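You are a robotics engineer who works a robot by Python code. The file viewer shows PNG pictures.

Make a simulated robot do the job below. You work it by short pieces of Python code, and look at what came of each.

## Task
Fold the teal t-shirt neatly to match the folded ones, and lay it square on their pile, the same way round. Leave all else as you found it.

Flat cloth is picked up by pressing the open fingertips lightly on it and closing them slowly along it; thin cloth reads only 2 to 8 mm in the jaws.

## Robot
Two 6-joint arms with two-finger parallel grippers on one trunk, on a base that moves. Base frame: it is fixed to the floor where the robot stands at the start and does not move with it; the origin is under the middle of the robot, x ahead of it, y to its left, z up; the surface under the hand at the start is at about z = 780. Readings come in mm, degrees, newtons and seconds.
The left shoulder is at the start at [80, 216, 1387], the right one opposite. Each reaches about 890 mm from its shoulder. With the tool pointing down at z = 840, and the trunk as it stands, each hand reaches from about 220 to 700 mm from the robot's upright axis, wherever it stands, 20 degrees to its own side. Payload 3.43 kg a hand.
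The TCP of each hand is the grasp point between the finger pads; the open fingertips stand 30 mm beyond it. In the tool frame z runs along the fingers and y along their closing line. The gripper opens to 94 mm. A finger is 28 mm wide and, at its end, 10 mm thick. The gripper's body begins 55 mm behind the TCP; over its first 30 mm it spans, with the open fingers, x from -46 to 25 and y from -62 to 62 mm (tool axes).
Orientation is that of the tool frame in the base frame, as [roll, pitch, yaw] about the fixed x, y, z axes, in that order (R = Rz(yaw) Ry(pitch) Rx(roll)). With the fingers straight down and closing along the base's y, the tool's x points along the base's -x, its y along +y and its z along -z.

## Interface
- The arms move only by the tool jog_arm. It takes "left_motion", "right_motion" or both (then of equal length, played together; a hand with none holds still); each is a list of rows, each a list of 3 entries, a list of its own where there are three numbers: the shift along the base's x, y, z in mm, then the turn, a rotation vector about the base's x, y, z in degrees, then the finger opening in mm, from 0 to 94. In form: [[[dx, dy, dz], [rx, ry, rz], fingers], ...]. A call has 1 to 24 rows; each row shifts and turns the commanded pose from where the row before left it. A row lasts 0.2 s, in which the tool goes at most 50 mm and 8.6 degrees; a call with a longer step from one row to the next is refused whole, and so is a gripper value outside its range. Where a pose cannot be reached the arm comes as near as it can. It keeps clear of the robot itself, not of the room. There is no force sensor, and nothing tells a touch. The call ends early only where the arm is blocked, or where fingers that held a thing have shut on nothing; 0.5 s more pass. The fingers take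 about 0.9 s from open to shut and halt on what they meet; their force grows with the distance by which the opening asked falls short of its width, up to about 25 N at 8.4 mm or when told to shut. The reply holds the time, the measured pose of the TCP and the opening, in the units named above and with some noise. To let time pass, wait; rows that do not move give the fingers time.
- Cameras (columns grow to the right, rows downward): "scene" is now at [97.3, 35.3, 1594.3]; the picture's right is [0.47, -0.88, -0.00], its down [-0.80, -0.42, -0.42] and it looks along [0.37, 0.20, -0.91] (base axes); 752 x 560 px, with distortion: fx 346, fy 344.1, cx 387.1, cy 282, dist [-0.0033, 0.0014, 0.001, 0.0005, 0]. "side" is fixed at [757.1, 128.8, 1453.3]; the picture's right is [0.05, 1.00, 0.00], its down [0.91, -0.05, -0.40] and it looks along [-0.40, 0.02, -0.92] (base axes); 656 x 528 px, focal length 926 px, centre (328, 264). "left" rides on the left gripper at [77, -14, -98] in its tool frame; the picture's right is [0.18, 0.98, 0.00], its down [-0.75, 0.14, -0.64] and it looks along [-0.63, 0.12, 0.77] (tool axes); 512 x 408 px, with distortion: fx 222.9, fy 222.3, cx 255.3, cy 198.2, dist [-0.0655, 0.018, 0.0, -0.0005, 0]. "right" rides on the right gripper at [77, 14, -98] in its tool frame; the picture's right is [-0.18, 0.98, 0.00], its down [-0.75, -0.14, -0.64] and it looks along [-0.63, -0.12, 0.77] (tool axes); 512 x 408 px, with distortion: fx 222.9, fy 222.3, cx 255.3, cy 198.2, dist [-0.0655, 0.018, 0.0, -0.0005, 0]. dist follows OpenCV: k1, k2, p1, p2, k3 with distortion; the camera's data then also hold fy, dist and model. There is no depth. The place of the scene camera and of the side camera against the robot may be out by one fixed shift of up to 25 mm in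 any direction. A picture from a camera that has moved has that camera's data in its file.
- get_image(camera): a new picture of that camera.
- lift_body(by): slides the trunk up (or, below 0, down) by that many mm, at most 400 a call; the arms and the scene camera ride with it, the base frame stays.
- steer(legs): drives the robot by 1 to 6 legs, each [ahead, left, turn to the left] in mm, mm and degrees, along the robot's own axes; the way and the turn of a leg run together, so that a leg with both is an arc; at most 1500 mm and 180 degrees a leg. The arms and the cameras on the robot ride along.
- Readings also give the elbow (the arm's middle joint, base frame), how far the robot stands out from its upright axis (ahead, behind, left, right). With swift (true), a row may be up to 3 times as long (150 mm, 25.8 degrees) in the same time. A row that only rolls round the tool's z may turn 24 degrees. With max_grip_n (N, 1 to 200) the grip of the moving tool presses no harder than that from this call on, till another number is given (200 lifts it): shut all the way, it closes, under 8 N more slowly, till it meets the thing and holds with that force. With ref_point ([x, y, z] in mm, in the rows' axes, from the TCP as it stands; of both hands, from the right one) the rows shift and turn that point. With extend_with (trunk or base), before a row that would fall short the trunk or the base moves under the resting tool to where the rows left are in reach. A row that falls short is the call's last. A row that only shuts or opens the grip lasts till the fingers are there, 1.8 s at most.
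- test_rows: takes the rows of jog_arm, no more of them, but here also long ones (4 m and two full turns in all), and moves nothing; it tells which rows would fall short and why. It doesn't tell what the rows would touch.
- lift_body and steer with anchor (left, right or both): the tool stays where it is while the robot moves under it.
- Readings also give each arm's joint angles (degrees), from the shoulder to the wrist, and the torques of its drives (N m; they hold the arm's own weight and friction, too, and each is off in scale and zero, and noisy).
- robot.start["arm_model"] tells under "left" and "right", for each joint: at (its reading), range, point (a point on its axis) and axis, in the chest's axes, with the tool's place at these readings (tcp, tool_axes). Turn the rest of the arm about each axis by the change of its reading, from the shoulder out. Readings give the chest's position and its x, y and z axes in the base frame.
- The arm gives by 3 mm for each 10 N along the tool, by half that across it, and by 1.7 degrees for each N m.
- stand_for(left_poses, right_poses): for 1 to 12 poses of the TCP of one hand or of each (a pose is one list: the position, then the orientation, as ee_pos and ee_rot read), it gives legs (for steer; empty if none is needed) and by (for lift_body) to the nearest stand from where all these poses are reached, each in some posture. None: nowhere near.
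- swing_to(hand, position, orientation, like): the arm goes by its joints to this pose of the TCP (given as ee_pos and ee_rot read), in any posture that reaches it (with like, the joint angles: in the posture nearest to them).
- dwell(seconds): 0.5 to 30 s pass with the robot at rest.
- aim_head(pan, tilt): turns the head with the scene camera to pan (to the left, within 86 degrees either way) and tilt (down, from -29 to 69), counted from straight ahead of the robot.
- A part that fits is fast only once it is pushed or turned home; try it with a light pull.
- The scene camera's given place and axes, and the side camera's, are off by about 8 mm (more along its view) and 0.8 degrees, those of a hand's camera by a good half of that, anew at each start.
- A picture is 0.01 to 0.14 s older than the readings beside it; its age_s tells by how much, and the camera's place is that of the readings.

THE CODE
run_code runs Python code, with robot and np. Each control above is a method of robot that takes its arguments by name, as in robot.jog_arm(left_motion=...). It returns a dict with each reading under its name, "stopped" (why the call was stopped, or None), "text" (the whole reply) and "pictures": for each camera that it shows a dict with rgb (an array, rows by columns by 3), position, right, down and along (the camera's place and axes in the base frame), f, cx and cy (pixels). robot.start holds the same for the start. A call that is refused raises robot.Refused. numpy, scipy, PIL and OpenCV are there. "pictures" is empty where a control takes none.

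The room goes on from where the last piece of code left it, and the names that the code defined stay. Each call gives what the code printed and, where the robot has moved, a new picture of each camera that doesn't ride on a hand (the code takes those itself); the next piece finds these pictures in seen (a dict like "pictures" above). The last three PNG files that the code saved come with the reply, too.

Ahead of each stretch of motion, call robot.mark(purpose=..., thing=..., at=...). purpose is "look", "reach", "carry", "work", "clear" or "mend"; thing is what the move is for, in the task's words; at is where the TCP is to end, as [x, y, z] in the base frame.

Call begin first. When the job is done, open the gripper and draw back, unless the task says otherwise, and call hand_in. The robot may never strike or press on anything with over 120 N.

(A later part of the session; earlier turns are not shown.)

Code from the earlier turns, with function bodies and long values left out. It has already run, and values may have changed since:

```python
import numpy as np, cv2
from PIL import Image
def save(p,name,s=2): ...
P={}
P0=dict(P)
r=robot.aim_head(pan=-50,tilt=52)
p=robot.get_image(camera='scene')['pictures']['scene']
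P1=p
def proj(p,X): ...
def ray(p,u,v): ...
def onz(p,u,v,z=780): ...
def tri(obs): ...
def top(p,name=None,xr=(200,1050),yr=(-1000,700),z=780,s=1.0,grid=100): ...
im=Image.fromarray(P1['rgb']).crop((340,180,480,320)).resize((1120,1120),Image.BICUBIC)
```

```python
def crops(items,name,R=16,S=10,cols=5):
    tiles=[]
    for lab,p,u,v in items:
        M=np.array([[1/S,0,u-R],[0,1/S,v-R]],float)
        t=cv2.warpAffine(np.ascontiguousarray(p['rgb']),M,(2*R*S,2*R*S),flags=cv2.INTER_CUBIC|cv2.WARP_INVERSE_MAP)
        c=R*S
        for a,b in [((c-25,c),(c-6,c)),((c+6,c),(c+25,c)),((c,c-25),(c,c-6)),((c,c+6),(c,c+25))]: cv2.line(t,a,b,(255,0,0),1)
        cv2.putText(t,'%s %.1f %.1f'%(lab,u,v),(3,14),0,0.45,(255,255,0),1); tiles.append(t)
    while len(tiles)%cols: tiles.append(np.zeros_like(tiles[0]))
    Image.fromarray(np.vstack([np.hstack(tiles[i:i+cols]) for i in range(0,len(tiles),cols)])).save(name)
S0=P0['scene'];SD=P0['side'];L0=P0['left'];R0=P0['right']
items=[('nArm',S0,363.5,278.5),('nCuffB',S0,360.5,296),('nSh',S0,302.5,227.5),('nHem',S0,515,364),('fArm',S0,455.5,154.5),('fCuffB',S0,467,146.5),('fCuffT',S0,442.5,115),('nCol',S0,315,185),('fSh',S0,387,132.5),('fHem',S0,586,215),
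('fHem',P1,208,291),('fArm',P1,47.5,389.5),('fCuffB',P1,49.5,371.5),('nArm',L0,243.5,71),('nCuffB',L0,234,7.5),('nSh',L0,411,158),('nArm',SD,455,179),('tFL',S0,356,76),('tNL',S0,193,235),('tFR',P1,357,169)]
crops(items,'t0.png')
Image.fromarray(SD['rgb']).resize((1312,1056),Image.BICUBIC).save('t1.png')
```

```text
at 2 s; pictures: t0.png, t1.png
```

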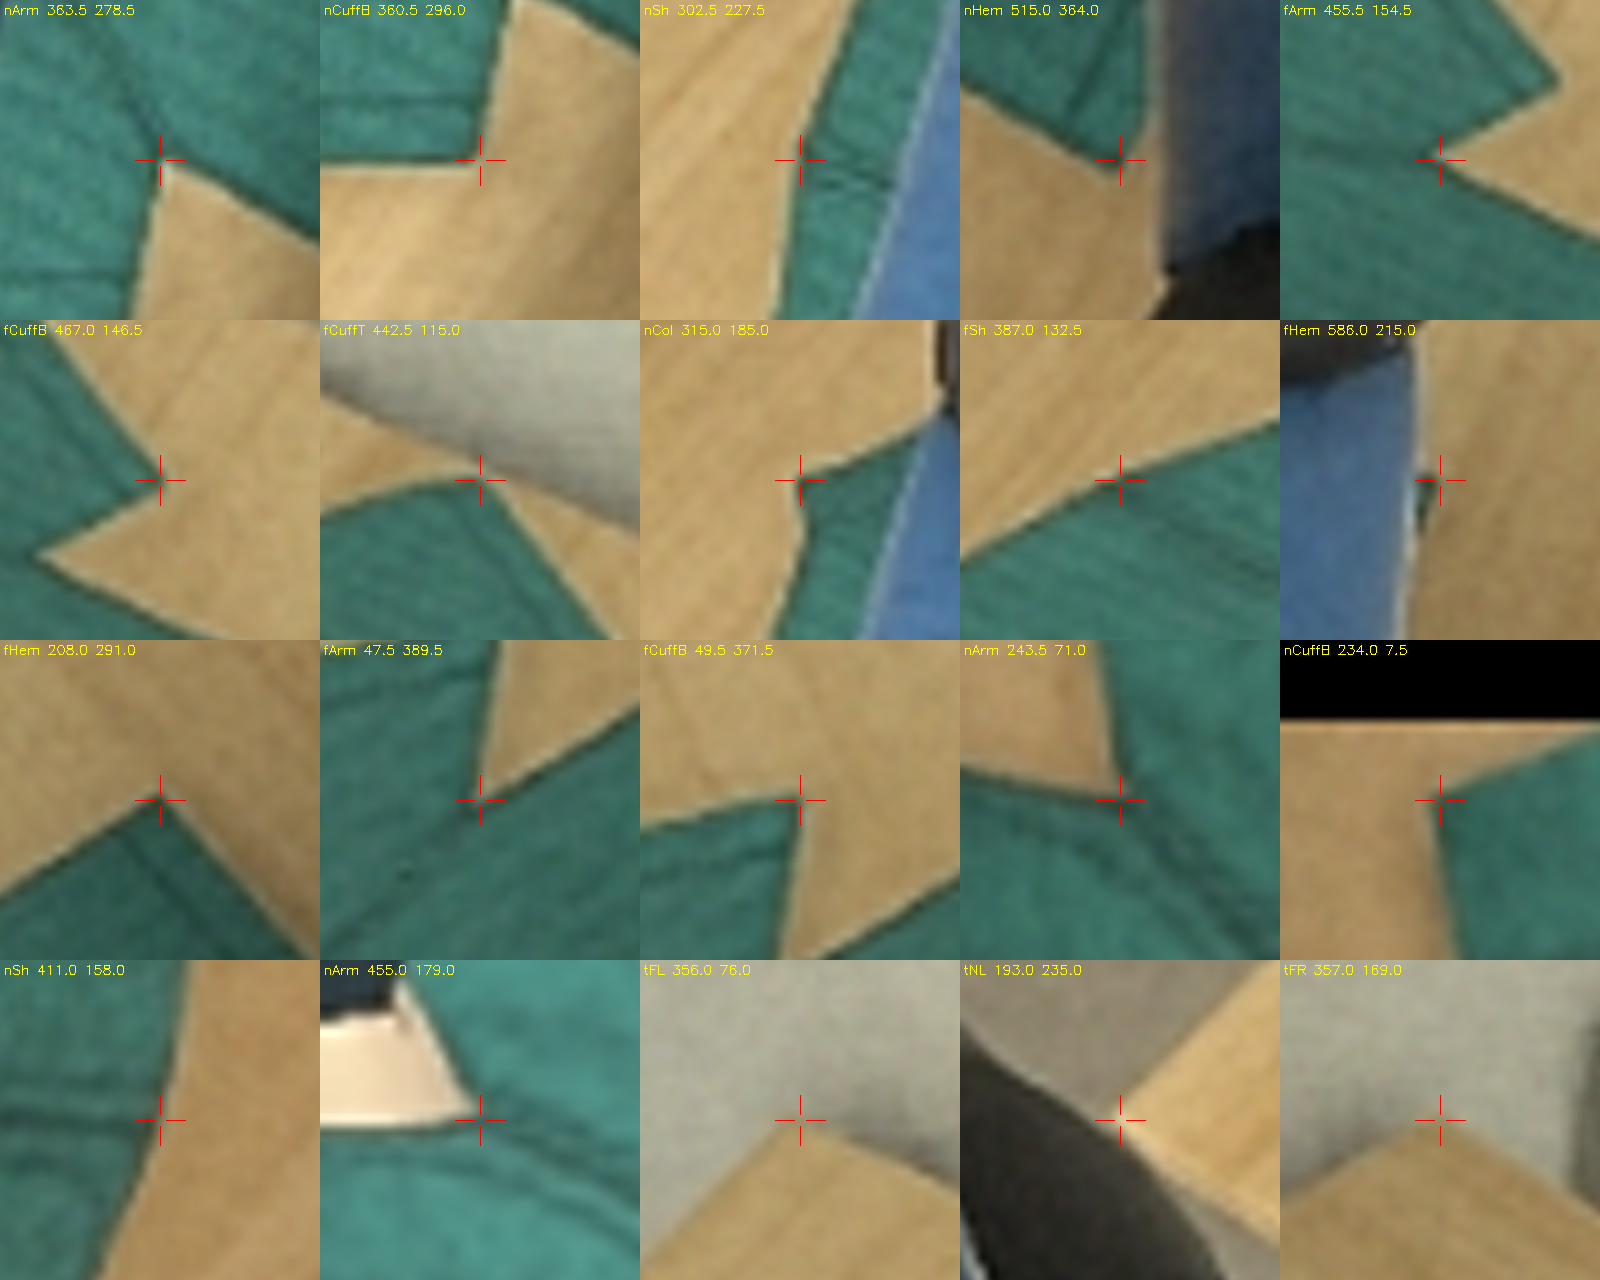

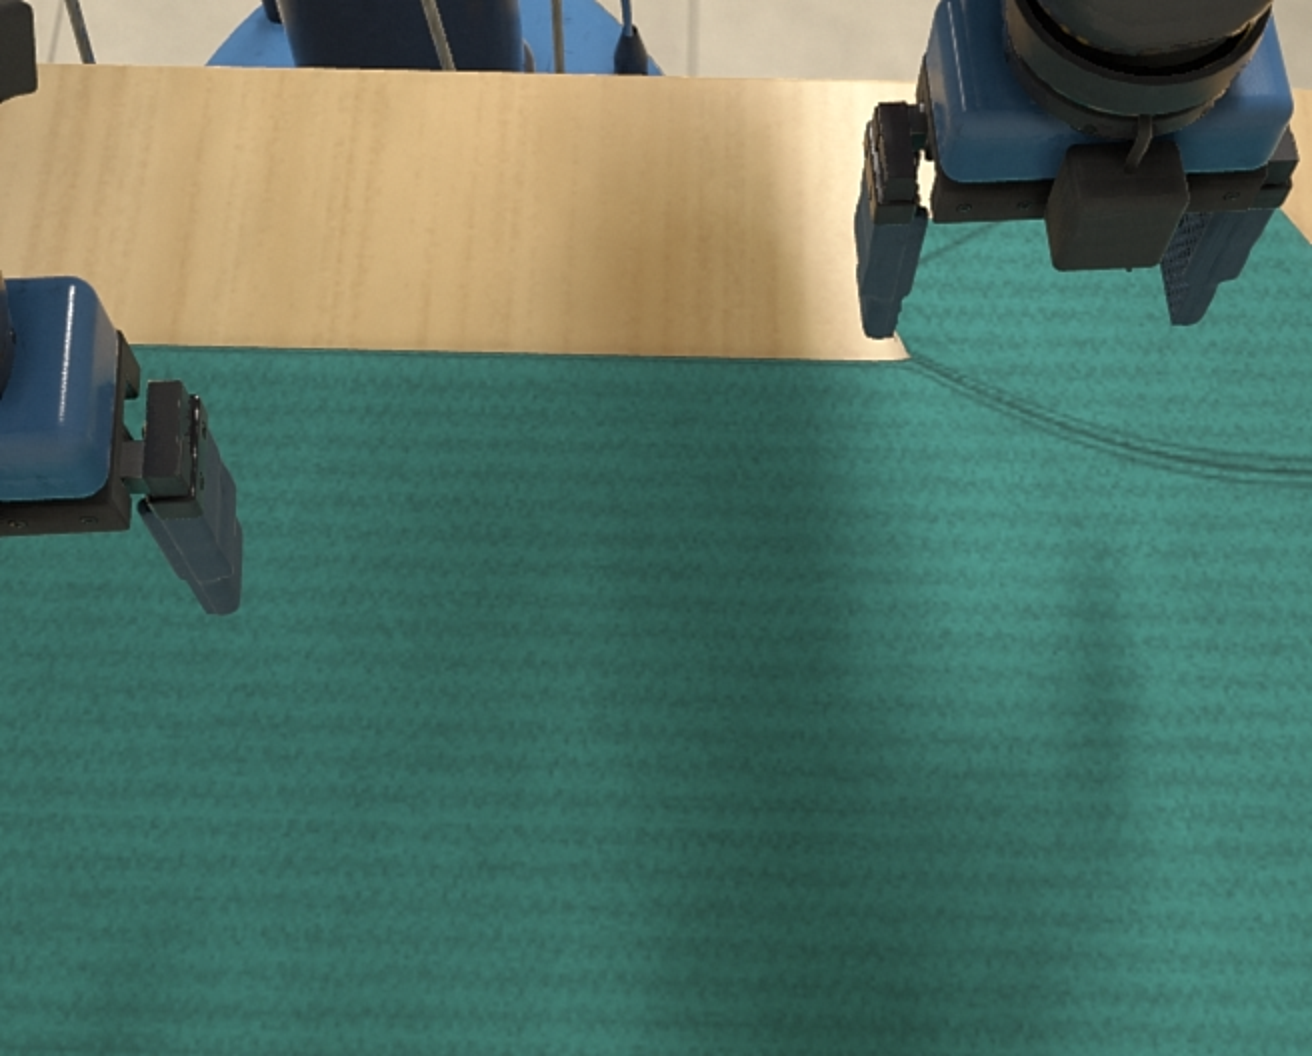

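```python
from scipy.optimize import least_squares
from scipy.spatial.transform import Rotation as Rot
def corr(p,c):
    # c: shift in base (3), shift in cam(3), rotation in cam (3, deg)
    q=dict(p); A=np.stack([p['right'],p['down'],p['along']],1)
    q['position']=p['position']+c[:3]+A@c[3:6]
    A=A@Rot.from_rotvec(np.radians(c[6:9])).as_matrix()
    q['right'],q['down'],q['along']=A.T; return q
def edgepts(p,a,b,n=6,w=6):
    a=np.array(a,float);b=np.array(b,float);d=(b-a)/np.linalg.norm(b-a);nn=np.array([-d[1],d[0]])
    g=p['rgb'][...,0].astype(np.float32); out=[]
    for t in np.linspace(0,1,n):
        c=a+(b-a)*t; s=np.arange(-w,w,0.1)
        pr=np.mean([cv2.remap(g,(c[0]+k*d[0]+s*nn[0]).astype(np.float32)[None],(c[1]+k*d[1]+s*nn[1]).astype(np.float32)[None],cv2.INTER_LINEAR)[0] for k in range(-2,3)],0)
        lo,hi=pr[:15].mean(),pr[-15:].mean(); i=np.argmin(abs(pr-(lo+hi)/2)); out.append(c+s[i]*nn)
    return out
pts=[('S',S0,'nArm',363.6,278.3),('S',S0,'nCuffB',360.2,296.4),('S',S0,'nSh',302.3,228.5),('S',S0,'nHem',515,365.3),('S',S0,'fArm',454.3,154.4),('S',S0,'fCuffB',467.6,146.7),('S',S0,'fCuffT',442.5,114.8),('S',S0,'nCol',314.3,185.2),('S',S0,'fSh',385,133),('S',S0,'fHem',586,214.8),
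('S',P1,'fHem',208,290.2),('S',P1,'fArm',47.3,389.8),('S',P1,'fCuffB',49.7,371),('L',L0,'nArm',243.3,70.9),('L',L0,'nCuffB',233.3,7.3),('L',L0,'nSh',411,158),('D',SD,'nArm',455.3,179)]
lines=[]
for cam,p,A_,B_,a,b in [('R',R0,'nHem','fHem',(100,6),(160,155)),('R',R0,'nHem','fHem',(192,220),(201,246)),('L',L0,'nHem','nArm',(8,6),(230,68)),('L',L0,'fHem','fArm',(6,272),(105,285)),('D',SD,'nHem','nArm',(80,172),(420,180)),('S',P1,'nHem','fHem',(214,298),(260,350)),('S',P1,'nHem','nArm',(165,554),(290,434)),('R',R0,'fSh','fCuffT',(460,275),(505,252))]:
    for e in edgepts(p,a,b,4): lines.append((cam,p,A_,B_,e))
names=['Hem','Arm','CuffB','CuffT','Sh','Col']
def shirt(x):
    o=x[:2];th=np.radians(x[2]);U=np.array([np.sin(th),np.cos(th)]);V=np.array([np.cos(th),-np.sin(th)]); out={}
    uv=np.r_[0,x[4:15]].reshape(6,2)
    for n,(u,v) in zip(names,uv):
        out['n'+n]=np.r_[o+u*U-v*V,x[3]]; out['f'+n]=np.r_[o+u*U+v*V,x[3]]
    return out
def cams(x):
    c=x[15:].reshape(4,9); return dict(zip('SDLR',c))
sig=np.r_[[12]*3,4,4,7,[.5]*3, [12]*3,4,4,7,[.5]*3, [.5]*3,2.5,2.5,4,[.3]*3, [.5]*3,2.5,2.5,4,[.3]*3]
tips=[('D',SD,[437,223,885.3],439.5,168,3),('D',SD,[437,327,885.3],593,162,3),('D',SD,[539,10.3,918.3],111,306.5,3),('S',S0,[422,223,885.3],379,256.5,1.5),('S',S0,[524,10.3,918.3],486,254,1.5),('S',P1,[524,10.3,918.3],183,409,2)]
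def res(x):
    sh=shirt(x);C=cams(x);r=[]
    for cam,p,n,u,v in pts: r+=list((proj(corr(p,C[cam]),sh[n])-[u,v])/0.7)
    for cam,p,A_,B_,e in lines:
        X=onz(corr(p,C[cam]),e[0],e[1],x[3]); d=sh[B_]-sh[A_];d/=np.linalg.norm(d); F=sh[A_]+d*((X-sh[A_])@d)
        r+=list((proj(corr(p,C[cam]),F)-e)/1.0)
    for cam,p,X,u,v,s in tips: r+=list((proj(corr(p,C[cam]),X)-[u,v])/s)
    return np.r_[r,x[15:]/sig,(x[3]-782)/4]
x0=np.r_[620,-185,4,782,245,420,245,403,290,530,385,635,207,680,80,np.zeros(36)]
sol=least_squares(res,x0); x=sol.x
np.set_printoptions(precision=1,suppress=True,linewidth=160)
print(sol.cost,x[:15]);print(x[15:].reshape(4,9))
SH=shirt(x);CC=cams(x)
for k,v in SH.items(): print(k,v)
print(res(x)[:34]); print(res(x)[-49:-37])
for n,p,u,v in [('tFL',S0,355.5,75.7),('tNL',S0,192,235),('tFR',P1,357,168.8)]: print(n,onz(corr(p,CC['S']),u,v,780))
print('edge',onz(corr(SD,CC['D']),50,32.5,780),onz(corr(SD,CC['D']),450,41,780))
top(corr(P1,CC['S']),'t0.png',xr=(200,800),yr=(-1000,-200),z=830,s=2,grid=50)
top(corr(S0,CC['S']),'t1.png',xr=(150,1100),yr=(-700,800),z=781)
```

```text
43.773960706124264 [ 612.  -180.9    4.2  782.5  249.6  416.1  250.8  397.1  296.8  529.2  382.2  642.2  212.7  705.3   76.5]
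[[ -7.2  -3.1  -8.4  -0.5   1.6   1.   -0.7   0.4  -0.4]
 [-10.9  -0.2  -9.1  -0.1  -0.7   4.3  -0.5   0.3  -0. ]
 [  0.   -0.1   0.2  -3.    3.2 -11.7  -0.4  -0.1  -0.4]
 [ -0.    0.   -0.    0.2  -0.5   1.   -0.   -0.1   0.2]]
nHem [ 363.1 -162.8  782.5]
fHem [ 860.9 -199.1  782.5]
nArm [392.1 252.4 782.5]
fArm [892.3 215.9 782.5]
nCuffB [344.8 236.7 782.5]
fCuffB [936.9 193.5 782.5]
nCuffT [269.2 374.7 782.5]
fCuffT [1031.7  319.1  782.5]
nSh [446.6 475.  782.5]
fSh [870.8 444.1 782.5]
nCol [587.  528.1 782.5]
fCol [739.6 516.9 782.5]
[ 0.2  0.7 -0.5  0.2  0.4 -0.4 -0.2  0.8  0.4 -0.4 -1.   0.8 -0.1 -0.2  0.   0.   0.9 -0.2  0.  -0.3 -0.1 -0.1 -0.3  0.1  0.6  0.9 -0.4  0.3 -0.1 -0.3  0.3
  0.2  0.3  0.7]
[-0.  -0.3 -0.9 -0.4 -0.2 -1.  -0.  -0.9 -0.3 -1.2 -0.2 -1.7]
tFL [1066.2  667.8  780. ]
tNL [288.2 727.9 780. ]
tFR [ 942.3 -922.4  780. ]
edge [229.8 -84.  780. ] [255.1 262.3 780. ]
at 2 s; pictures: t0.png, t1.png
```

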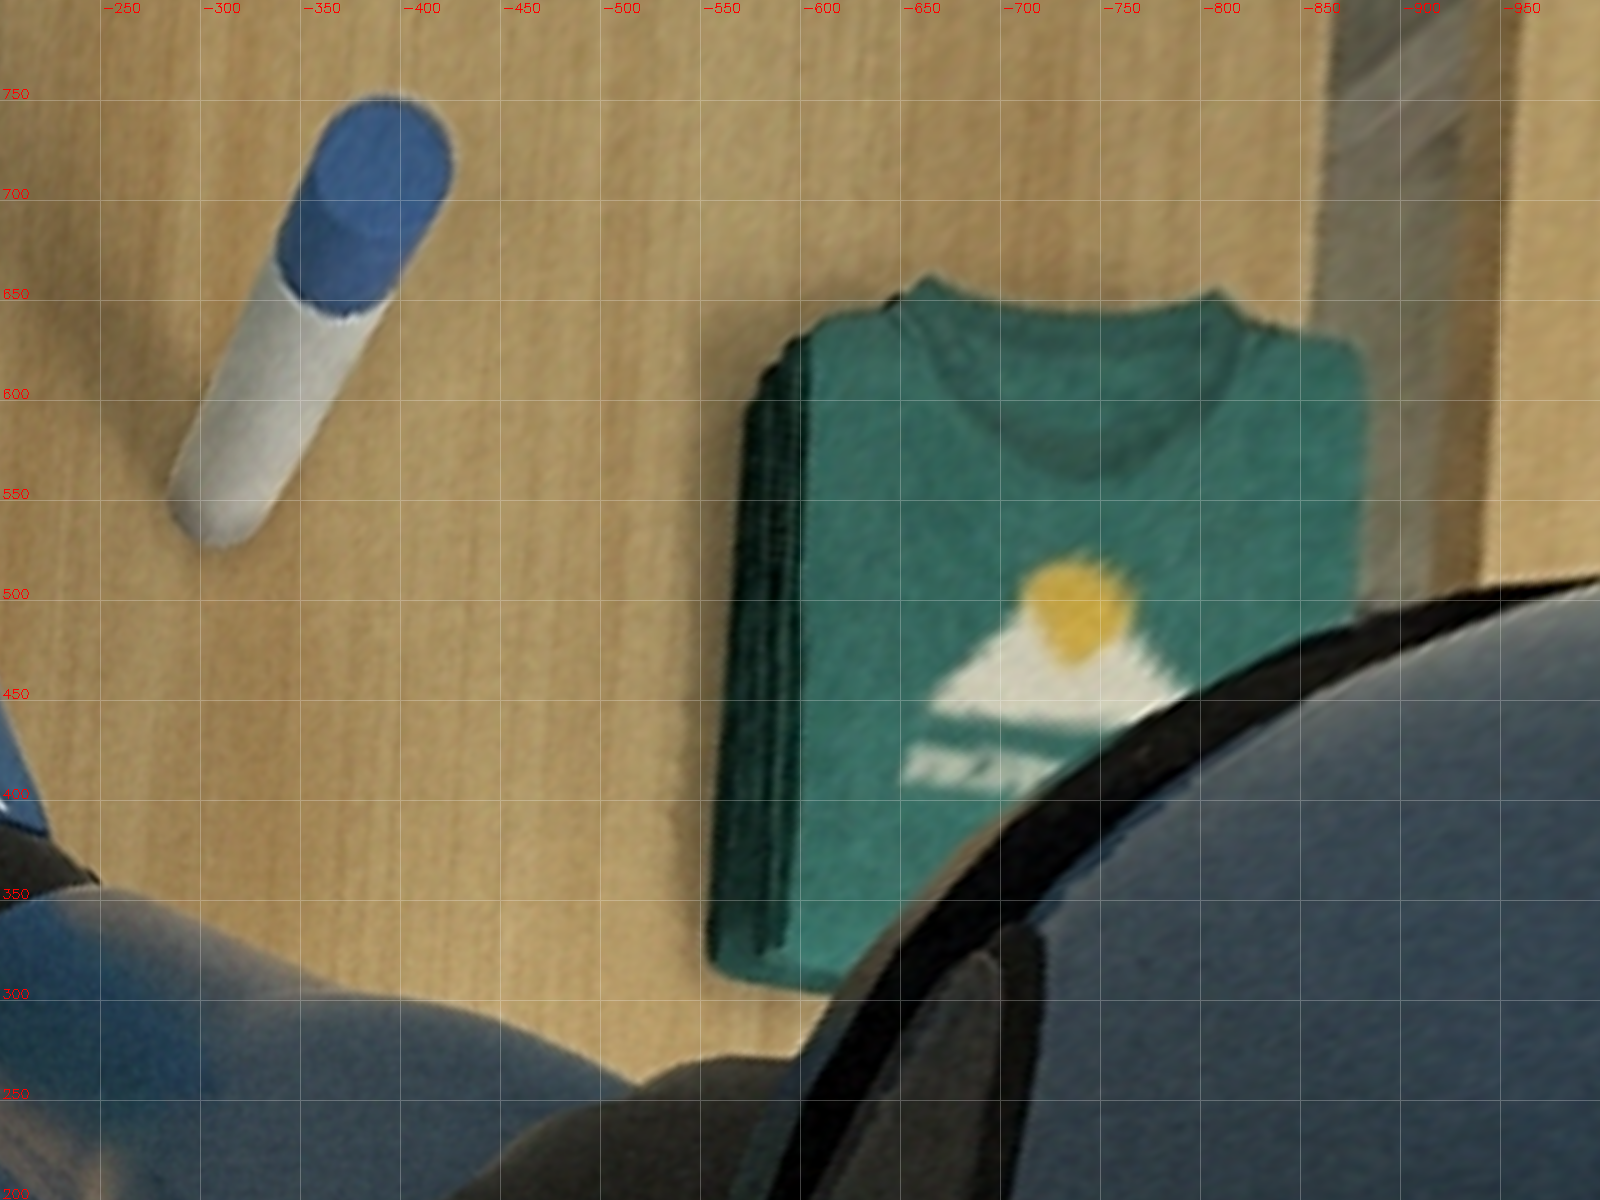

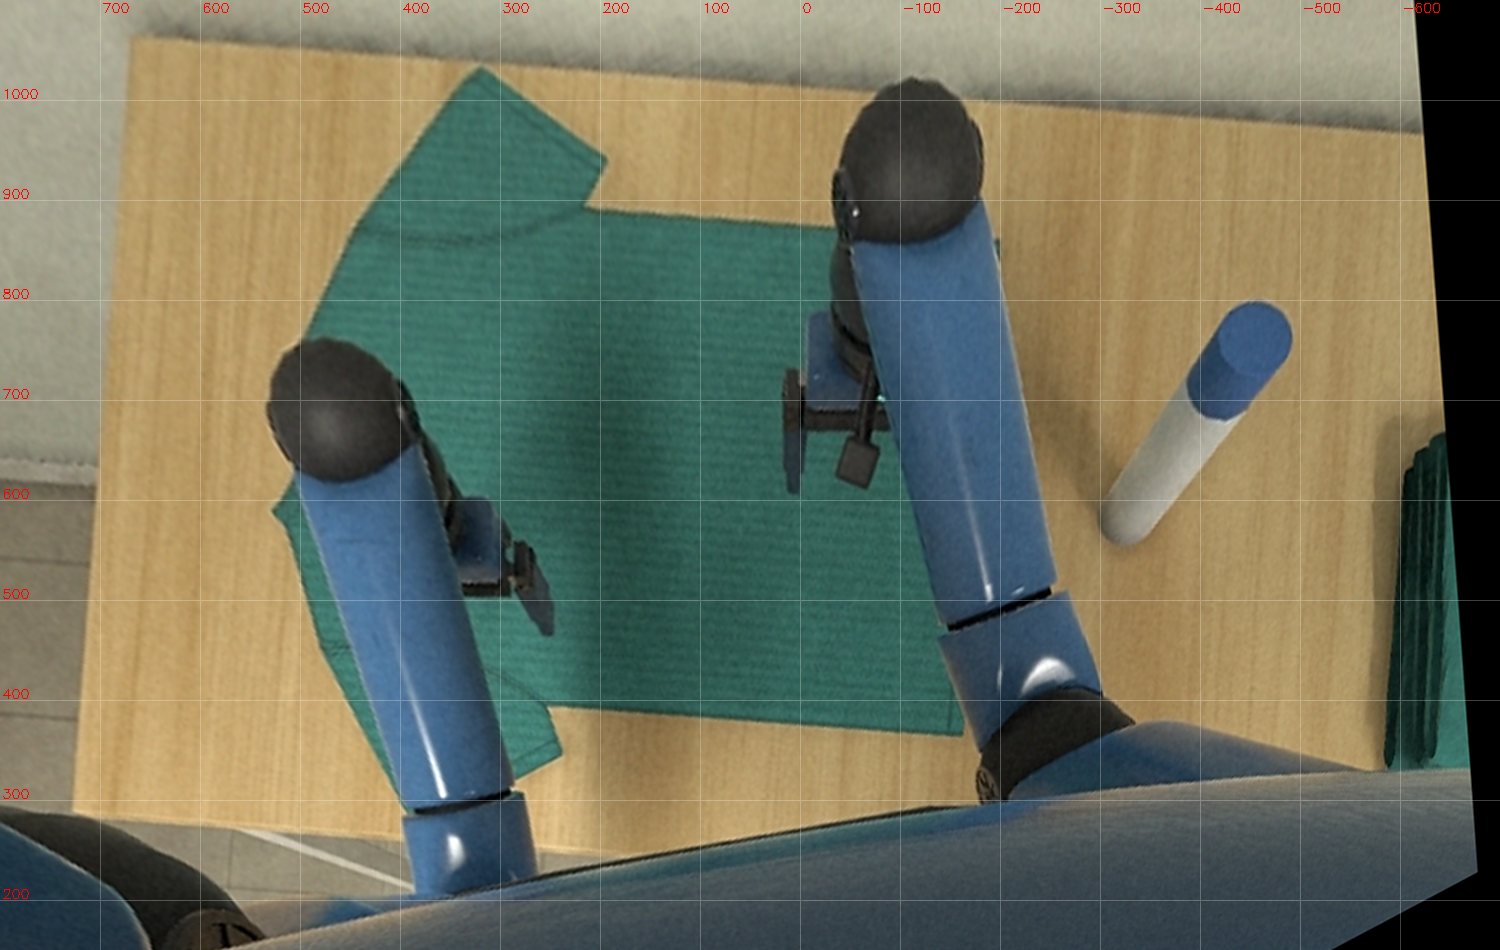

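```python
RD=np.diag([-1.,1,-1])
def ori(yaw,tilt=0,roll=0):
    return Rot.from_euler('z',yaw,degrees=True).as_matrix()@Rot.from_euler('y',tilt,degrees=True).as_matrix()@Rot.from_euler('x',roll,degrees=True).as_matrix()@RD
def rpy(e): return Rot.from_euler('xyz',e,degrees=True).as_matrix()
LAST=r
def pose(h,rr=None):
    rr=rr or LAST; return np.array(rr[h+'_ee_pos'],float),rpy(rr[h+'_ee_rot'])
# refine hand cameras with fingertip corners
tips+= [('L',L0,pose('left')[0]+pose('left')[1]@np.array([13,-47,30]),195.3,131.8,1.5),('L',L0,pose('left')[0]+pose('left')[1]@np.array([13,47,30]),333.3,156.3,1.5),
        ('R',R0,pose('right')[0]+pose('right')[1]@np.array([13,-47,30]),180.8,162.5,1.5),('R',R0,pose('right')[0]+pose('right')[1]@np.array([13,47,30]),328.3,137.5,1.5)]
sig[18+5]=7; sig[27+5]=7
sol=least_squares(res,x); x=sol.x
print(sol.cost,x[:15]);print(x[15:].reshape(4,9)); print(res(x)[-57:-37])
SH=shirt(x);CC=cams(x)
for k,v in SH.items(): print(k,v)
def ik(h,p,R,base=(0,0,0),zs=1386.6):
    B=Rot.from_euler('z',base[2],degrees=True).as_matrix(); p=B.T@(np.array(p,float)-[base[0],base[1],0]); R=B.T@R
    s=np.array([79.7,215.6 if h=='left' else -215.6,zs]); w=p-205*R[:,2]; d=w-s
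    yaw=np.arctan2(d[1],d[0]); hr=np.hypot(d[0],d[1]); D=np.linalg.norm(d); a,b=364.3,319.7
    if D>a+b: return dict(D=round(D),ok=False)
    el=np.arctan2(d[2],hr); A=np.arccos((a*a+D*D-b*b)/(2*a*D)); Bb=np.arccos((b*b+D*D-a*a)/(2*b*D))
    e=np.array([np.cos(yaw),np.sin(yaw),0]); E=s+a*(np.cos(el-A)*e+[0,0,np.sin(el-A)]); f=(w-E)/b
    wp=np.degrees(np.arccos(f@R[:,2]))
    return dict(D=round(D),yaw=round(np.degrees(yaw)),wp=round(wp),E=np.round(B@E+[base[0],base[1],0]),W=np.round(B@w+[base[0],base[1],0]),ok=wp<115)
print(ik('left',*pose('left')))
O=x[:2].copy(); TH=x[2]; U=np.array([np.sin(np.radians(TH)),np.cos(np.radians(TH)),0]); V=np.array([U[1],-U[0],0]); Z=np.array([0,0,1.])
def W(u,v,z,O_=None): 
    O_=O if O_ is None else O_
    return np.r_[O_,0]+u*U+v*V+z*Z
def tcp_from(pt,R,xo): return pt-R@np.array([xo,0,30.])
RL=ori(28.8,-25); RR=ori(-4.2,-25)
cd=(SH['nCuffB']-SH['nCuffT']); cd/=np.linalg.norm(cd); cin=np.array([-cd[1],cd[0],0])
gL=SH['nCuffT']+38*cd+15*cin; gL[2]=781; gR=W(38,-235,781)
print(gL,gR,(gL-W(0,0,781))@U,(gL-W(0,0,781))@V)
for zs in (1386,1300,1240):
  print(zs,ik('left',tcp_from(gL,RL,13),RL,zs=zs),ik('right',tcp_from(gR,RR,13),RR,zs=zs))
  O2=O+(-205*V+50*U)[:2]
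  for bx in (0,-80):
    for t in (10,25):
      R1=ori(-37,t);R2=ori(-4,t)
      print('  end',bx,t,ik('left',tcp_from(W(505,50,795,O2),R1,-13),R1,(bx,60,0),zs),ik('right',tcp_from(W(38,-65,795,O2),R2,-13),R2,(bx,60,0),zs))
  for t in (0,-10,-20):
      R1=ori(-37,t);R2=ori(-4,t)
      print('  far',t,ik('left',tcp_from(W(505,345,781,O2),R1,0),R1,(20,60,0),zs),ik('right',tcp_from(W(38,232,781,O2),R2,0),R2,(20,60,0),zs))
```

```text
43.16072037777811 [ 610.8 -179.1    4.2  783.2  247.8  413.1  248.9  394.1  294.6  525.1  379.   637.4  210.9  700.    76. ]
[[ -4.1  -2.2 -12.3  -0.4   1.9   1.7  -0.7   0.4  -0.4]
 [-11.2   1.1  -9.4   0.1  -0.7   4.5  -0.5   0.1  -0.1]
 [  0.1  -0.2   0.1  -4.6   2.9 -10.6  -0.4  -0.1  -0.3]
 [ -0.    0.   -0.1   0.5  -1.8   2.   -0.   -0.1   0.2]]
[ 0.3 -0.3 -0.5 -0.5 -0.  -1.  -0.4 -0.9 -0.  -1.2 -0.2 -1.8  0.3  0.1 -1.2 -0.2  0.3 -0.  -0.1 -0.3]
nHem [ 363.7 -161.1  783.2]
fHem [ 857.9 -197.1  783.2]
nArm [392.6 251.1 783.2]
fArm [889.1 214.9 783.2]
nCuffB [345.7 235.4 783.2]
fCuffB [933.3 192.5 783.2]
nCuffT [271.  372.2 783.2]
fCuffT [1027.1  317.1  783.2]
nSh [446.8 472.  783.2]
fSh [867.6 441.3 783.2]
nCol [585.9 524.7 783.2]
fCol [737.6 513.6 783.2]
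{'D': 442, 'yaw': 10, 'wp': 107, 'E': array([ 127.,  224., 1025.]), 'W': array([ 428.,  275., 1120.]), 'ok': np.True_}
[302.3 346.  781. ] [ 379.2 -124.1  781. ] 501.2980664241929 -345.8581399269146
1386 {'D': 422, 'yaw': 31, 'wp': 56, 'E': array([ -44.,  141., 1052.]), 'W': array([226., 304., 999.]), 'ok': np.True_} {'D': 452, 'yaw': 25, 'wp': 63, 'E': array([   3., -251., 1032.]), 'W': array([ 292., -118.,  999.]), 'ok': np.True_}
  end 0 10 {'D': 574, 'yaw': 12, 'wp': 94, 'E': array([ 207.,  303., 1046.]), 'W': array([ 519.,  369., 1029.]), 'ok': np.True_} {'D': 471, 'yaw': 15, 'wp': 101, 'E': array([  68., -159., 1022.]), 'W': array([ 376.,  -74., 1029.]), 'ok': np.True_}
  end 0 25 {'D': 616, 'yaw': 7, 'wp': 99, 'E': array([ 253.,  296., 1066.]), 'W': array([ 566.,  333., 1013.]), 'ok': np.True_} {'D': 521, 'yaw': 12, 'wp': 112, 'E': array([ 123., -146., 1024.]), 'W': array([ 435.,  -78., 1013.]), 'ok': np.True_}
  end -80 10 {'D': 637, 'yaw': 10, 'wp': 86, 'E': array([ 210.,  313., 1091.]), 'W': array([ 519.,  369., 1029.]), 'ok': np.True_} {'D': 525, 'yaw': 12, 'wp': 100, 'E': array([  64., -142., 1028.]), 'W': array([ 376.,  -74., 1029.]), 'ok': np.True_}
  end -80 25 {'D': 681, 'yaw': 6, 'wp': 82, 'E': array([ 283.,  304., 1159.]), 'W': array([ 566.,  333., 1013.]), 'ok': np.True_} {'D': 578, 'yaw': 10, 'wp': 109, 'E': array([ 122., -134., 1044.]), 'W': array([ 435.,  -78., 1013.]), 'ok': np.True_}
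  far 0 {'D': 789, 'ok': False} {'D': 661, 'yaw': 7, 'wp': 72, 'E': array([ 342., -128., 1116.]), 'W': array([ 644.,  -93., 1016.]), 'ok': np.True_}
  far -10 {'D': 766, 'ok': False} {'D': 631, 'yaw': 7, 'wp': 68, 'E': array([ 293., -131., 1078.]), 'W': array([ 603.,  -90., 1012.]), 'ok': np.True_}
  far -20 {'D': 748, 'ok': False} {'D': 606, 'yaw': 8, 'wp': 61, 'E': array([ 252., -133., 1056.]), 'W': array([ 564.,  -88., 1002.]), 'ok': np.True_}
1300 {'D': 346, 'yaw': 31, 'wp': 71, 'E': array([-46., 139., 967.]), 'W': array([226., 304., 999.]), 'ok': np.True_} {'D': 381, 'yaw': 25, 'wp': 78, 'E': array([   6., -250.,  945.]), 'W': array([ 292., -118.,  999.]), 'ok': np.True_}
  end 0 10 {'D': 525, 'yaw': 12, 'wp': 108, 'E': array([213., 304., 962.]), 'W': array([ 519.,  369., 1029.]), 'ok': np.True_} {'D': 410, 'yaw': 15, 'wp': 116, 'E': array([  81., -155.,  936.]), 'W': array([ 376.,  -74., 1029.]), 'ok': np.False_}
  end 0 25 {'D': 568, 'yaw': 7, 'wp': 114, 'E': array([251., 296., 979.]), 'W': array([ 566.,  333., 1013.]), 'ok': np.True_} {'D': 463, 'yaw': 12, 'wp': 127, 'E': array([ 131., -144.,  940.]), 'W': array([ 435.,  -78., 1013.]), 'ok': np.False_}
  end -80 10 {'D': 593, 'yaw': 10, 'wp': 102, 'E': array([ 205.,  313., 1002.]), 'W': array([ 519.,  369., 1029.]), 'ok': np.True_} {'D': 471, 'yaw': 12, 'wp': 115, 'E': array([  75., -139.,  944.]), 'W': array([ 376.,  -74., 1029.]), 'ok': np.True_}
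  end -80 25 {'D': 638, 'yaw': 6, 'wp': 104, 'E': array([ 249.,  301., 1036.]), 'W': array([ 566.,  333., 1013.]), 'ok': np.True_} {'D': 527, 'yaw': 10, 'wp': 124, 'E': array([ 125., -133.,  959.]), 'W': array([ 435.,  -78., 1013.]), 'ok': np.False_}
  far 0 {'D': 752, 'ok': False} {'D': 617, 'yaw': 7, 'wp': 90, 'E': array([ 327., -130., 1016.]), 'W': array([ 644.,  -93., 1016.]), 'ok': np.True_}
  far -10 {'D': 727, 'ok': False} {'D': 584, 'yaw': 7, 'wp': 84, 'E': array([ 287., -131.,  989.]), 'W': array([ 603.,  -90., 1012.]), 'ok': np.True_}
  far -20 {'D': 708, 'ok': False} {'D': 556, 'yaw': 8, 'wp': 76, 'E': array([ 249., -134.,  969.]), 'W': array([ 564.,  -88., 1002.]), 'ok': np.True_}
1240 {'D': 295, 'yaw': 31, 'wp': 83, 'E': array([-35., 146., 901.]), 'W': array([226., 304., 999.]), 'ok': np.True_} {'D': 335, 'yaw': 25, 'wp': 90, 'E': array([  22., -242.,  881.]), 'W': array([ 292., -118.,  999.]), 'ok': np.True_}
  end 0 10 {'D': 496, 'yaw': 12, 'wp': 118, 'E': array([229., 307., 909.]), 'W': array([ 519.,  369., 1029.]), 'ok': np.False_} {'D': 373, 'yaw': 15, 'wp': 128, 'E': array([ 105., -149.,  877.]), 'W': array([ 376.,  -74., 1029.]), 'ok': np.False_}
  end 0 25 {'D': 540, 'yaw': 7, 'wp': 123, 'E': array([261., 297., 925.]), 'W': array([ 566.,  333., 1013.]), 'ok': np.False_} {'D': 429, 'yaw': 12, 'wp': 138, 'E': array([ 150., -140.,  883.]), 'W': array([ 435.,  -78., 1013.]), 'ok': np.False_}
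  end -80 10 {'D': 568, 'yaw': 10, 'wp': 111, 'E': array([214., 314., 948.]), 'W': array([ 519.,  369., 1029.]), 'ok': np.True_} {'D': 439, 'yaw': 12, 'wp': 125, 'E': array([  95., -135.,  889.]), 'W': array([ 376.,  -74., 1029.]), 'ok': np.False_}
  end -80 25 {'D': 613, 'yaw': 6, 'wp': 114, 'E': array([251., 301., 977.]), 'W': array([ 566.,  333., 1013.]), 'ok': np.True_} {'D': 497, 'yaw': 10, 'wp': 134, 'E': array([ 139., -131.,  904.]), 'W': array([ 435.,  -78., 1013.]), 'ok': np.False_}
  far 0 {'D': 732, 'ok': False} {'D': 592, 'yaw': 7, 'wp': 100, 'E': array([ 331., -129.,  960.]), 'W': array([ 644.,  -93., 1016.]), 'ok': np.True_}
  far -10 {'D': 706, 'ok': False} {'D': 557, 'yaw': 7, 'wp': 94, 'E': array([ 296., -130.,  934.]), 'W': array([ 603.,  -90., 1012.]), 'ok': np.True_}
  far -20 {'D': 685, 'ok': False} {'D': 526, 'yaw': 8, 'wp': 86, 'E': array([ 260., -132.,  914.]), 'W': array([ 564.,  -88., 1002.]), 'ok': np.True_}
at 2 s; pictures: none, as the robot has not moved
```

```python
robot.mark(purpose='reach',thing='near sleeve and hem corner of the teal t-shirt',at=[300,345,812])
LAST=robot.steer(legs=[[-115,166,-4.0]])
print(LAST['text'])
LAST=robot.aim_head(pan=0,tilt=52)
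def pic(c):
    p=robot.get_image(camera=c)['pictures'][c]; q=corr(p,CC[{'scene':'S','side':'D','left':'L','right':'R'}[c]]); q['raw']=p; return q
S2=pic('scene');L2=pic('left');R2=pic('right')
def overlay(p,name,pts,s=2):
    im=cv2.resize(np.ascontiguousarray(p['rgb']),None,fx=s,fy=s,interpolation=cv2.INTER_CUBIC)
    for X in pts:
        q=proj(p,X)
        if np.all(np.isfinite(q)) and np.abs(q).max()<3000: cv2.circle(im,(int((q[0]+.5)*s),int((q[1]+.5)*s)),4,(255,0,0),1)
    Image.fromarray(im).save(name)
overlay(S2,'t0.png',SH.values());overlay(L2,'t1.png',SH.values());overlay(R2,'t2.png',SH.values())
```

```text
t: 4.0
left_ee_pos: [341.8, 409.1, 915.0]
left_ee_rot: [179.9, -0.1, 175.6]
left_gripper_width: 94.0
left_joint angles: [9.7, 1.6, 0.0, 112.4, 0.0, -113.9, -9.7]
left_joint torques: [-0.33, 9.35, 0.12, 6.16, -0.12, -0.03, 0.05]
left_elbow: [37.0, 382.0, 1025.0]
right_ee_pos: [419.7, 85.3, 947.3]
right_ee_rot: [179.9, 0.0, 175.5]
right_gripper_width: 94.0
right_joint angles: [-21.1, 22.7, 0.0, 89.7, 0.0, -112.4, 21.3]
right_joint torques: [0.31, 14.88, 0.46, 7.37, 0.23, -0.23, 0.05]
right_elbow: [124.0, -2.0, 1067.0]
trunk travel left (down, up): [-718.0, 122.0]
robot x, y, heading: [-105.9, 163.6, -4.1]
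stands out: [580.0, 410.0, 360.0, 370.0]
chest position: [-104.5, 166.5, 1386.4]
chest axes: [[0.9971, -0.0758, -0.0017], [0.0759, 0.9971, 0.0016], [0.0015, -0.0018, 1.0]]
head pan, tilt: [-50.0, 52.0]
at 6 s; pictures: scene, side, t0.png, t1.png, t2.png
```

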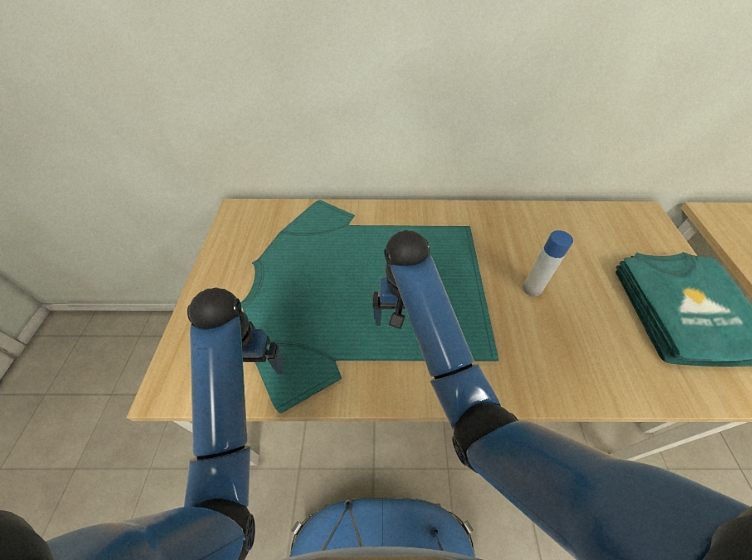

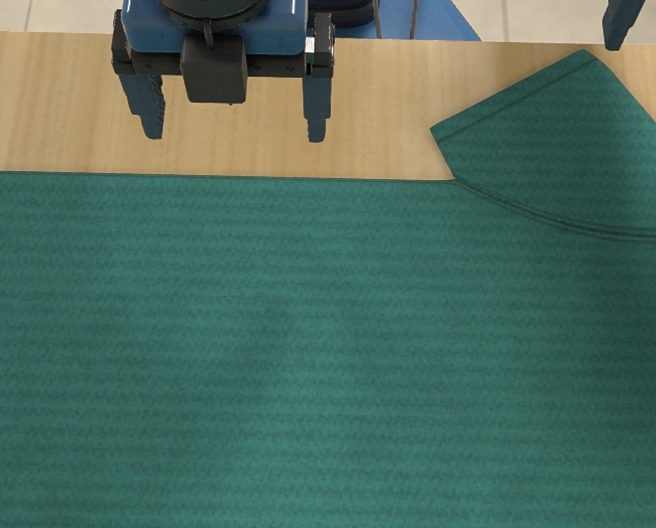

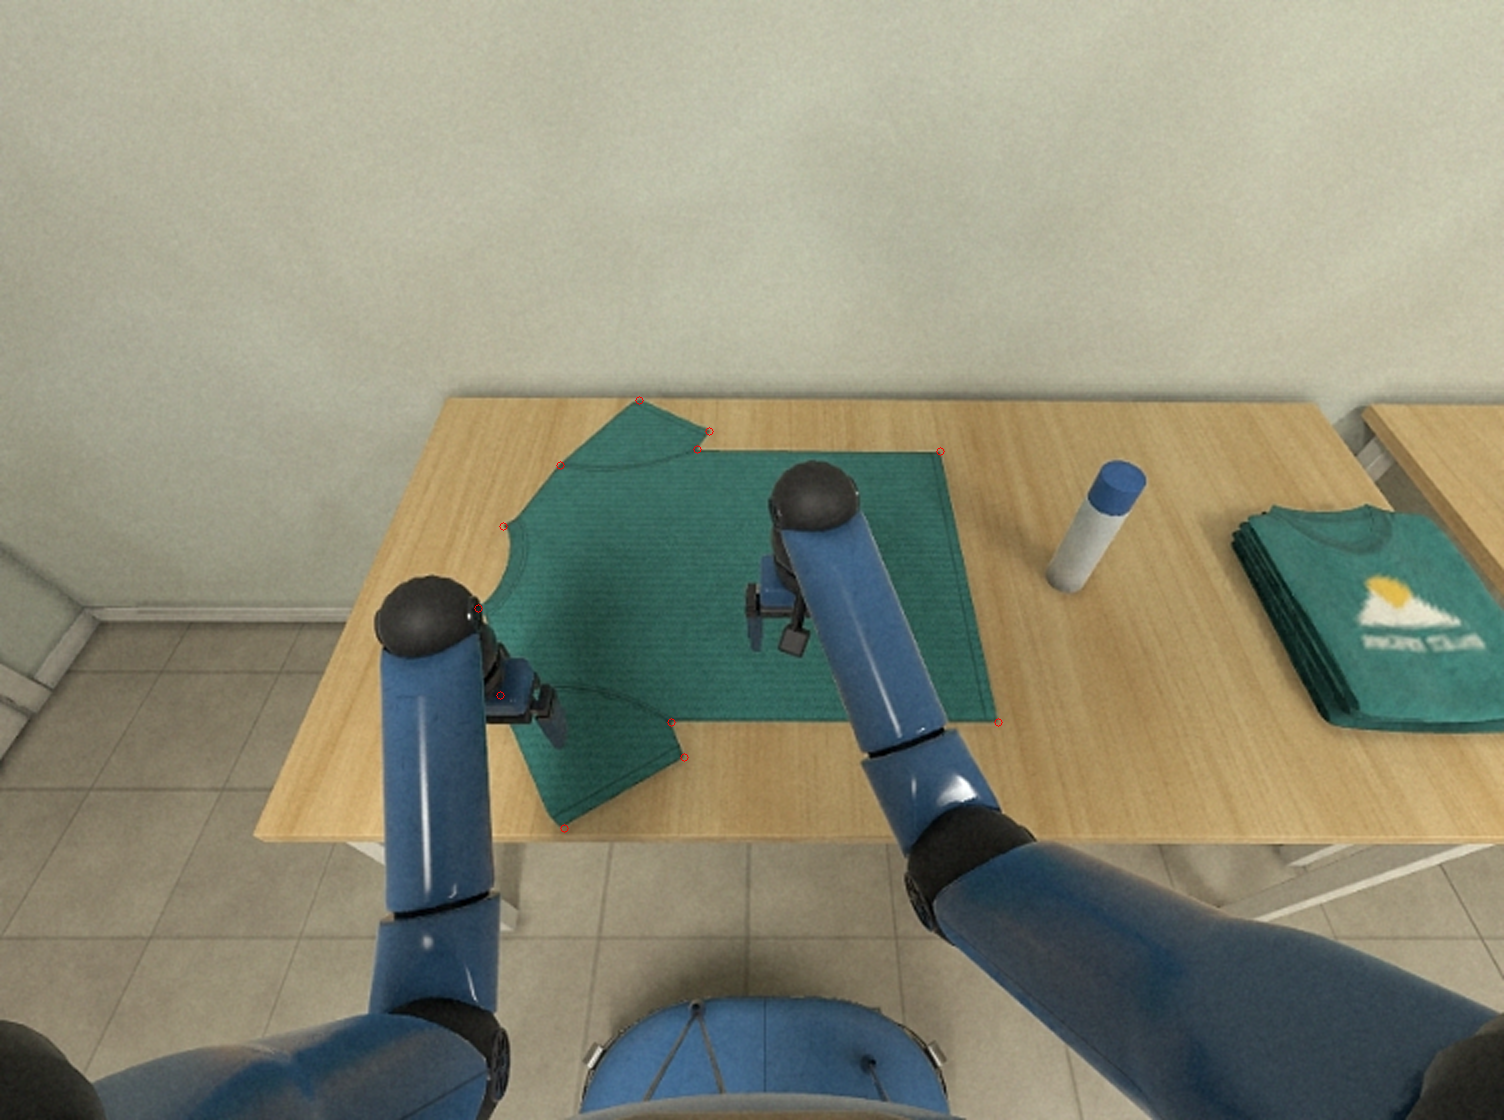

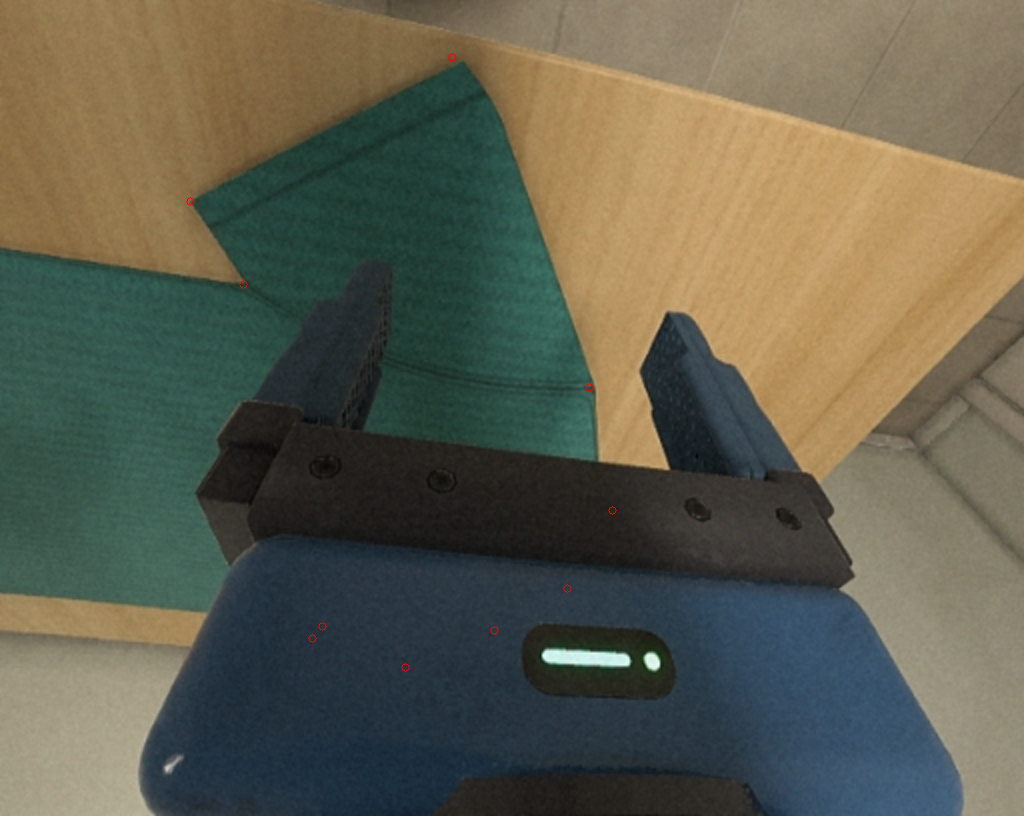

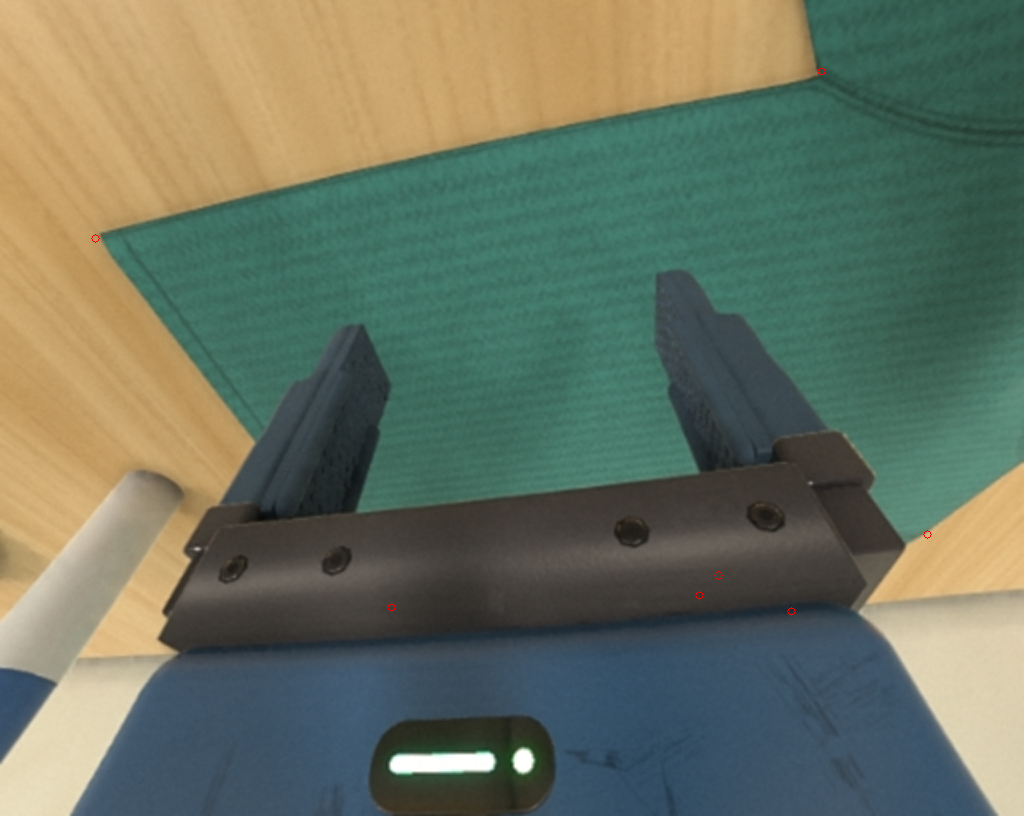

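```python
SD2=pic('side')
new=[('S',S2['raw'],'nHem',498.2,360.3),('S',S2['raw'],'fHem',469.8,225.6),('S',S2['raw'],'fCuffB',354.3,215.3),('S',S2['raw'],'fArm',347.8,224.3),('S',S2['raw'],'fCuffT',319.3,199.3),('S',S2['raw'],'nCuffB',341.6,378.2),('S',S2['raw'],'nCuffT',280.5,412.5),('S',S2['raw'],'nArm',335,360),('S',S2['raw'],'fCol',252.3,262),
('L',L2['raw'],'nCuffB',95.8,100.3),('L',L2['raw'],'nArm',121.5,142.3),('L',L2['raw'],'nCuffT',231,30.3),('L',L2['raw'],'nSh',296,194),('R',R2['raw'],'nHem',50,117),('R',R2['raw'],'nArm',409.5,37.3),('D',SD2['raw'],'nCuffB',429.3,128.3),('D',SD2['raw'],'nCuffT',585.5,48.5)]
pile=[('colL',S2,635.5,252.5),('colL',P1,365,225.3),('colR',S2,684,251.7),('colR',P1,395,204.3),('mtL',S2,678.5,310.3),('mtL',P1,418.8,258),('cornerFR',S2,715,257),('cornerFR',P1,414,197.5)]
crops([(n,p,u,v) for c,p,n,u,v in new]+pile,'t0.png')
pts2=pts; pts=pts+new
sol=least_squares(res,x,loss='soft_l1'); x=sol.x
print(sol.cost,x[:15]);print(x[15:].reshape(4,9)); print(res(x)[:68])
SH=shirt(x);CC=cams(x)
for k,v in SH.items(): print(k,v)
S2c=corr(S2['raw'],CC['S']);P1c=corr(P1,CC['S'])
for i in range(0,8,2): print(pile[i][0],tri([(S2c,*pile[i][2:]),(P1c,*pile[i+1][2:])]))
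top(S2c,'t1.png',xr=(200,800),yr=(-1000,-400),z=845,s=2,grid=50);top(P1c,'t2.png',xr=(200,800),yr=(-1000,-400),z=845,s=2,grid=50)
```

```text
30.534187428590684 [ 609.9 -182.5    4.6  781.6  248.5  415.5  250.3  395.9  296.6  530.6  380.8  641.9  212.5  702.6   78.4]
[[ -8.2  -1.4 -11.2  -1.3   0.9   0.8  -0.6   0.6  -0.1]
 [-14.6   0.5  -9.4   0.   -0.6   4.2  -0.8   0.2   0.2]
 [  0.   -0.1   0.1  -5.1   2.4 -10.   -0.5  -0.1  -0.1]
 [ -0.1   0.   -0.    0.8  -1.5   0.3  -0.   -0.2   0. ]]
[ 0.4  0.4 -0.2  0.2  0.3 -0.9 -0.1  0.4  0.7 -0.3 -0.4  0.9 -0.7 -0.3  0.3  0.6  1.1 -0.5 -0.1  0.3  0.2  0.1 -0.2 -0.1  1.   0.5  0.2  0.8  0.  -0.8  0.5
  0.9 -0.2  0.9  0.2 -0.4 -0.4 -0.5  0.3 -0.1  0.3 -0.  -0.8  0.2 -0.2 -0.3 -0.5  0.8  0.2  0.7 -0.6  0.1 -0.4 -0.3  0.8 -0.3 -0.4  0.4 -0.4 -0.7 -2.1  0.6
 -0.2 -0.1  0.8  1.4 -0.2 -0.4]
nHem [ 362.2 -162.7  781.6]
fHem [ 857.6 -202.4  781.6]
nArm [393.6 251.6 781.6]
fArm [892.6 211.6 781.6]
nCuffB [345.9 235.8 781.6]
fCuffB [937.2 188.4 781.6]
nCuffT [272.7 376.8 781.6]
fCuffT [1031.9  315.9  781.6]
nSh [449.3 474.3 781.6]
fSh [873.1 440.3 781.6]
nCol [587.9 524.1 781.6]
fCol [744.2 511.6 781.6]
colL (array([ 670.5, -679. ,  810. ]), [array([-0.,  0.]), array([-0.,  0.])])
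colR (array([ 640.2, -798.2,  838.3]), [array([-0.1, -0.2]), array([0.1, 0.1])])
mtL (array([ 438. , -655.6,  838.4]), [array([0.4, 0.5]), array([-0.5, -0.2])])
cornerFR (array([ 587.8, -832.4,  872.4]), [array([-0.4, -0.6]), array([0.5, 0.3])])
at 6 s; pictures: t0.png, t1.png, t2.png
```

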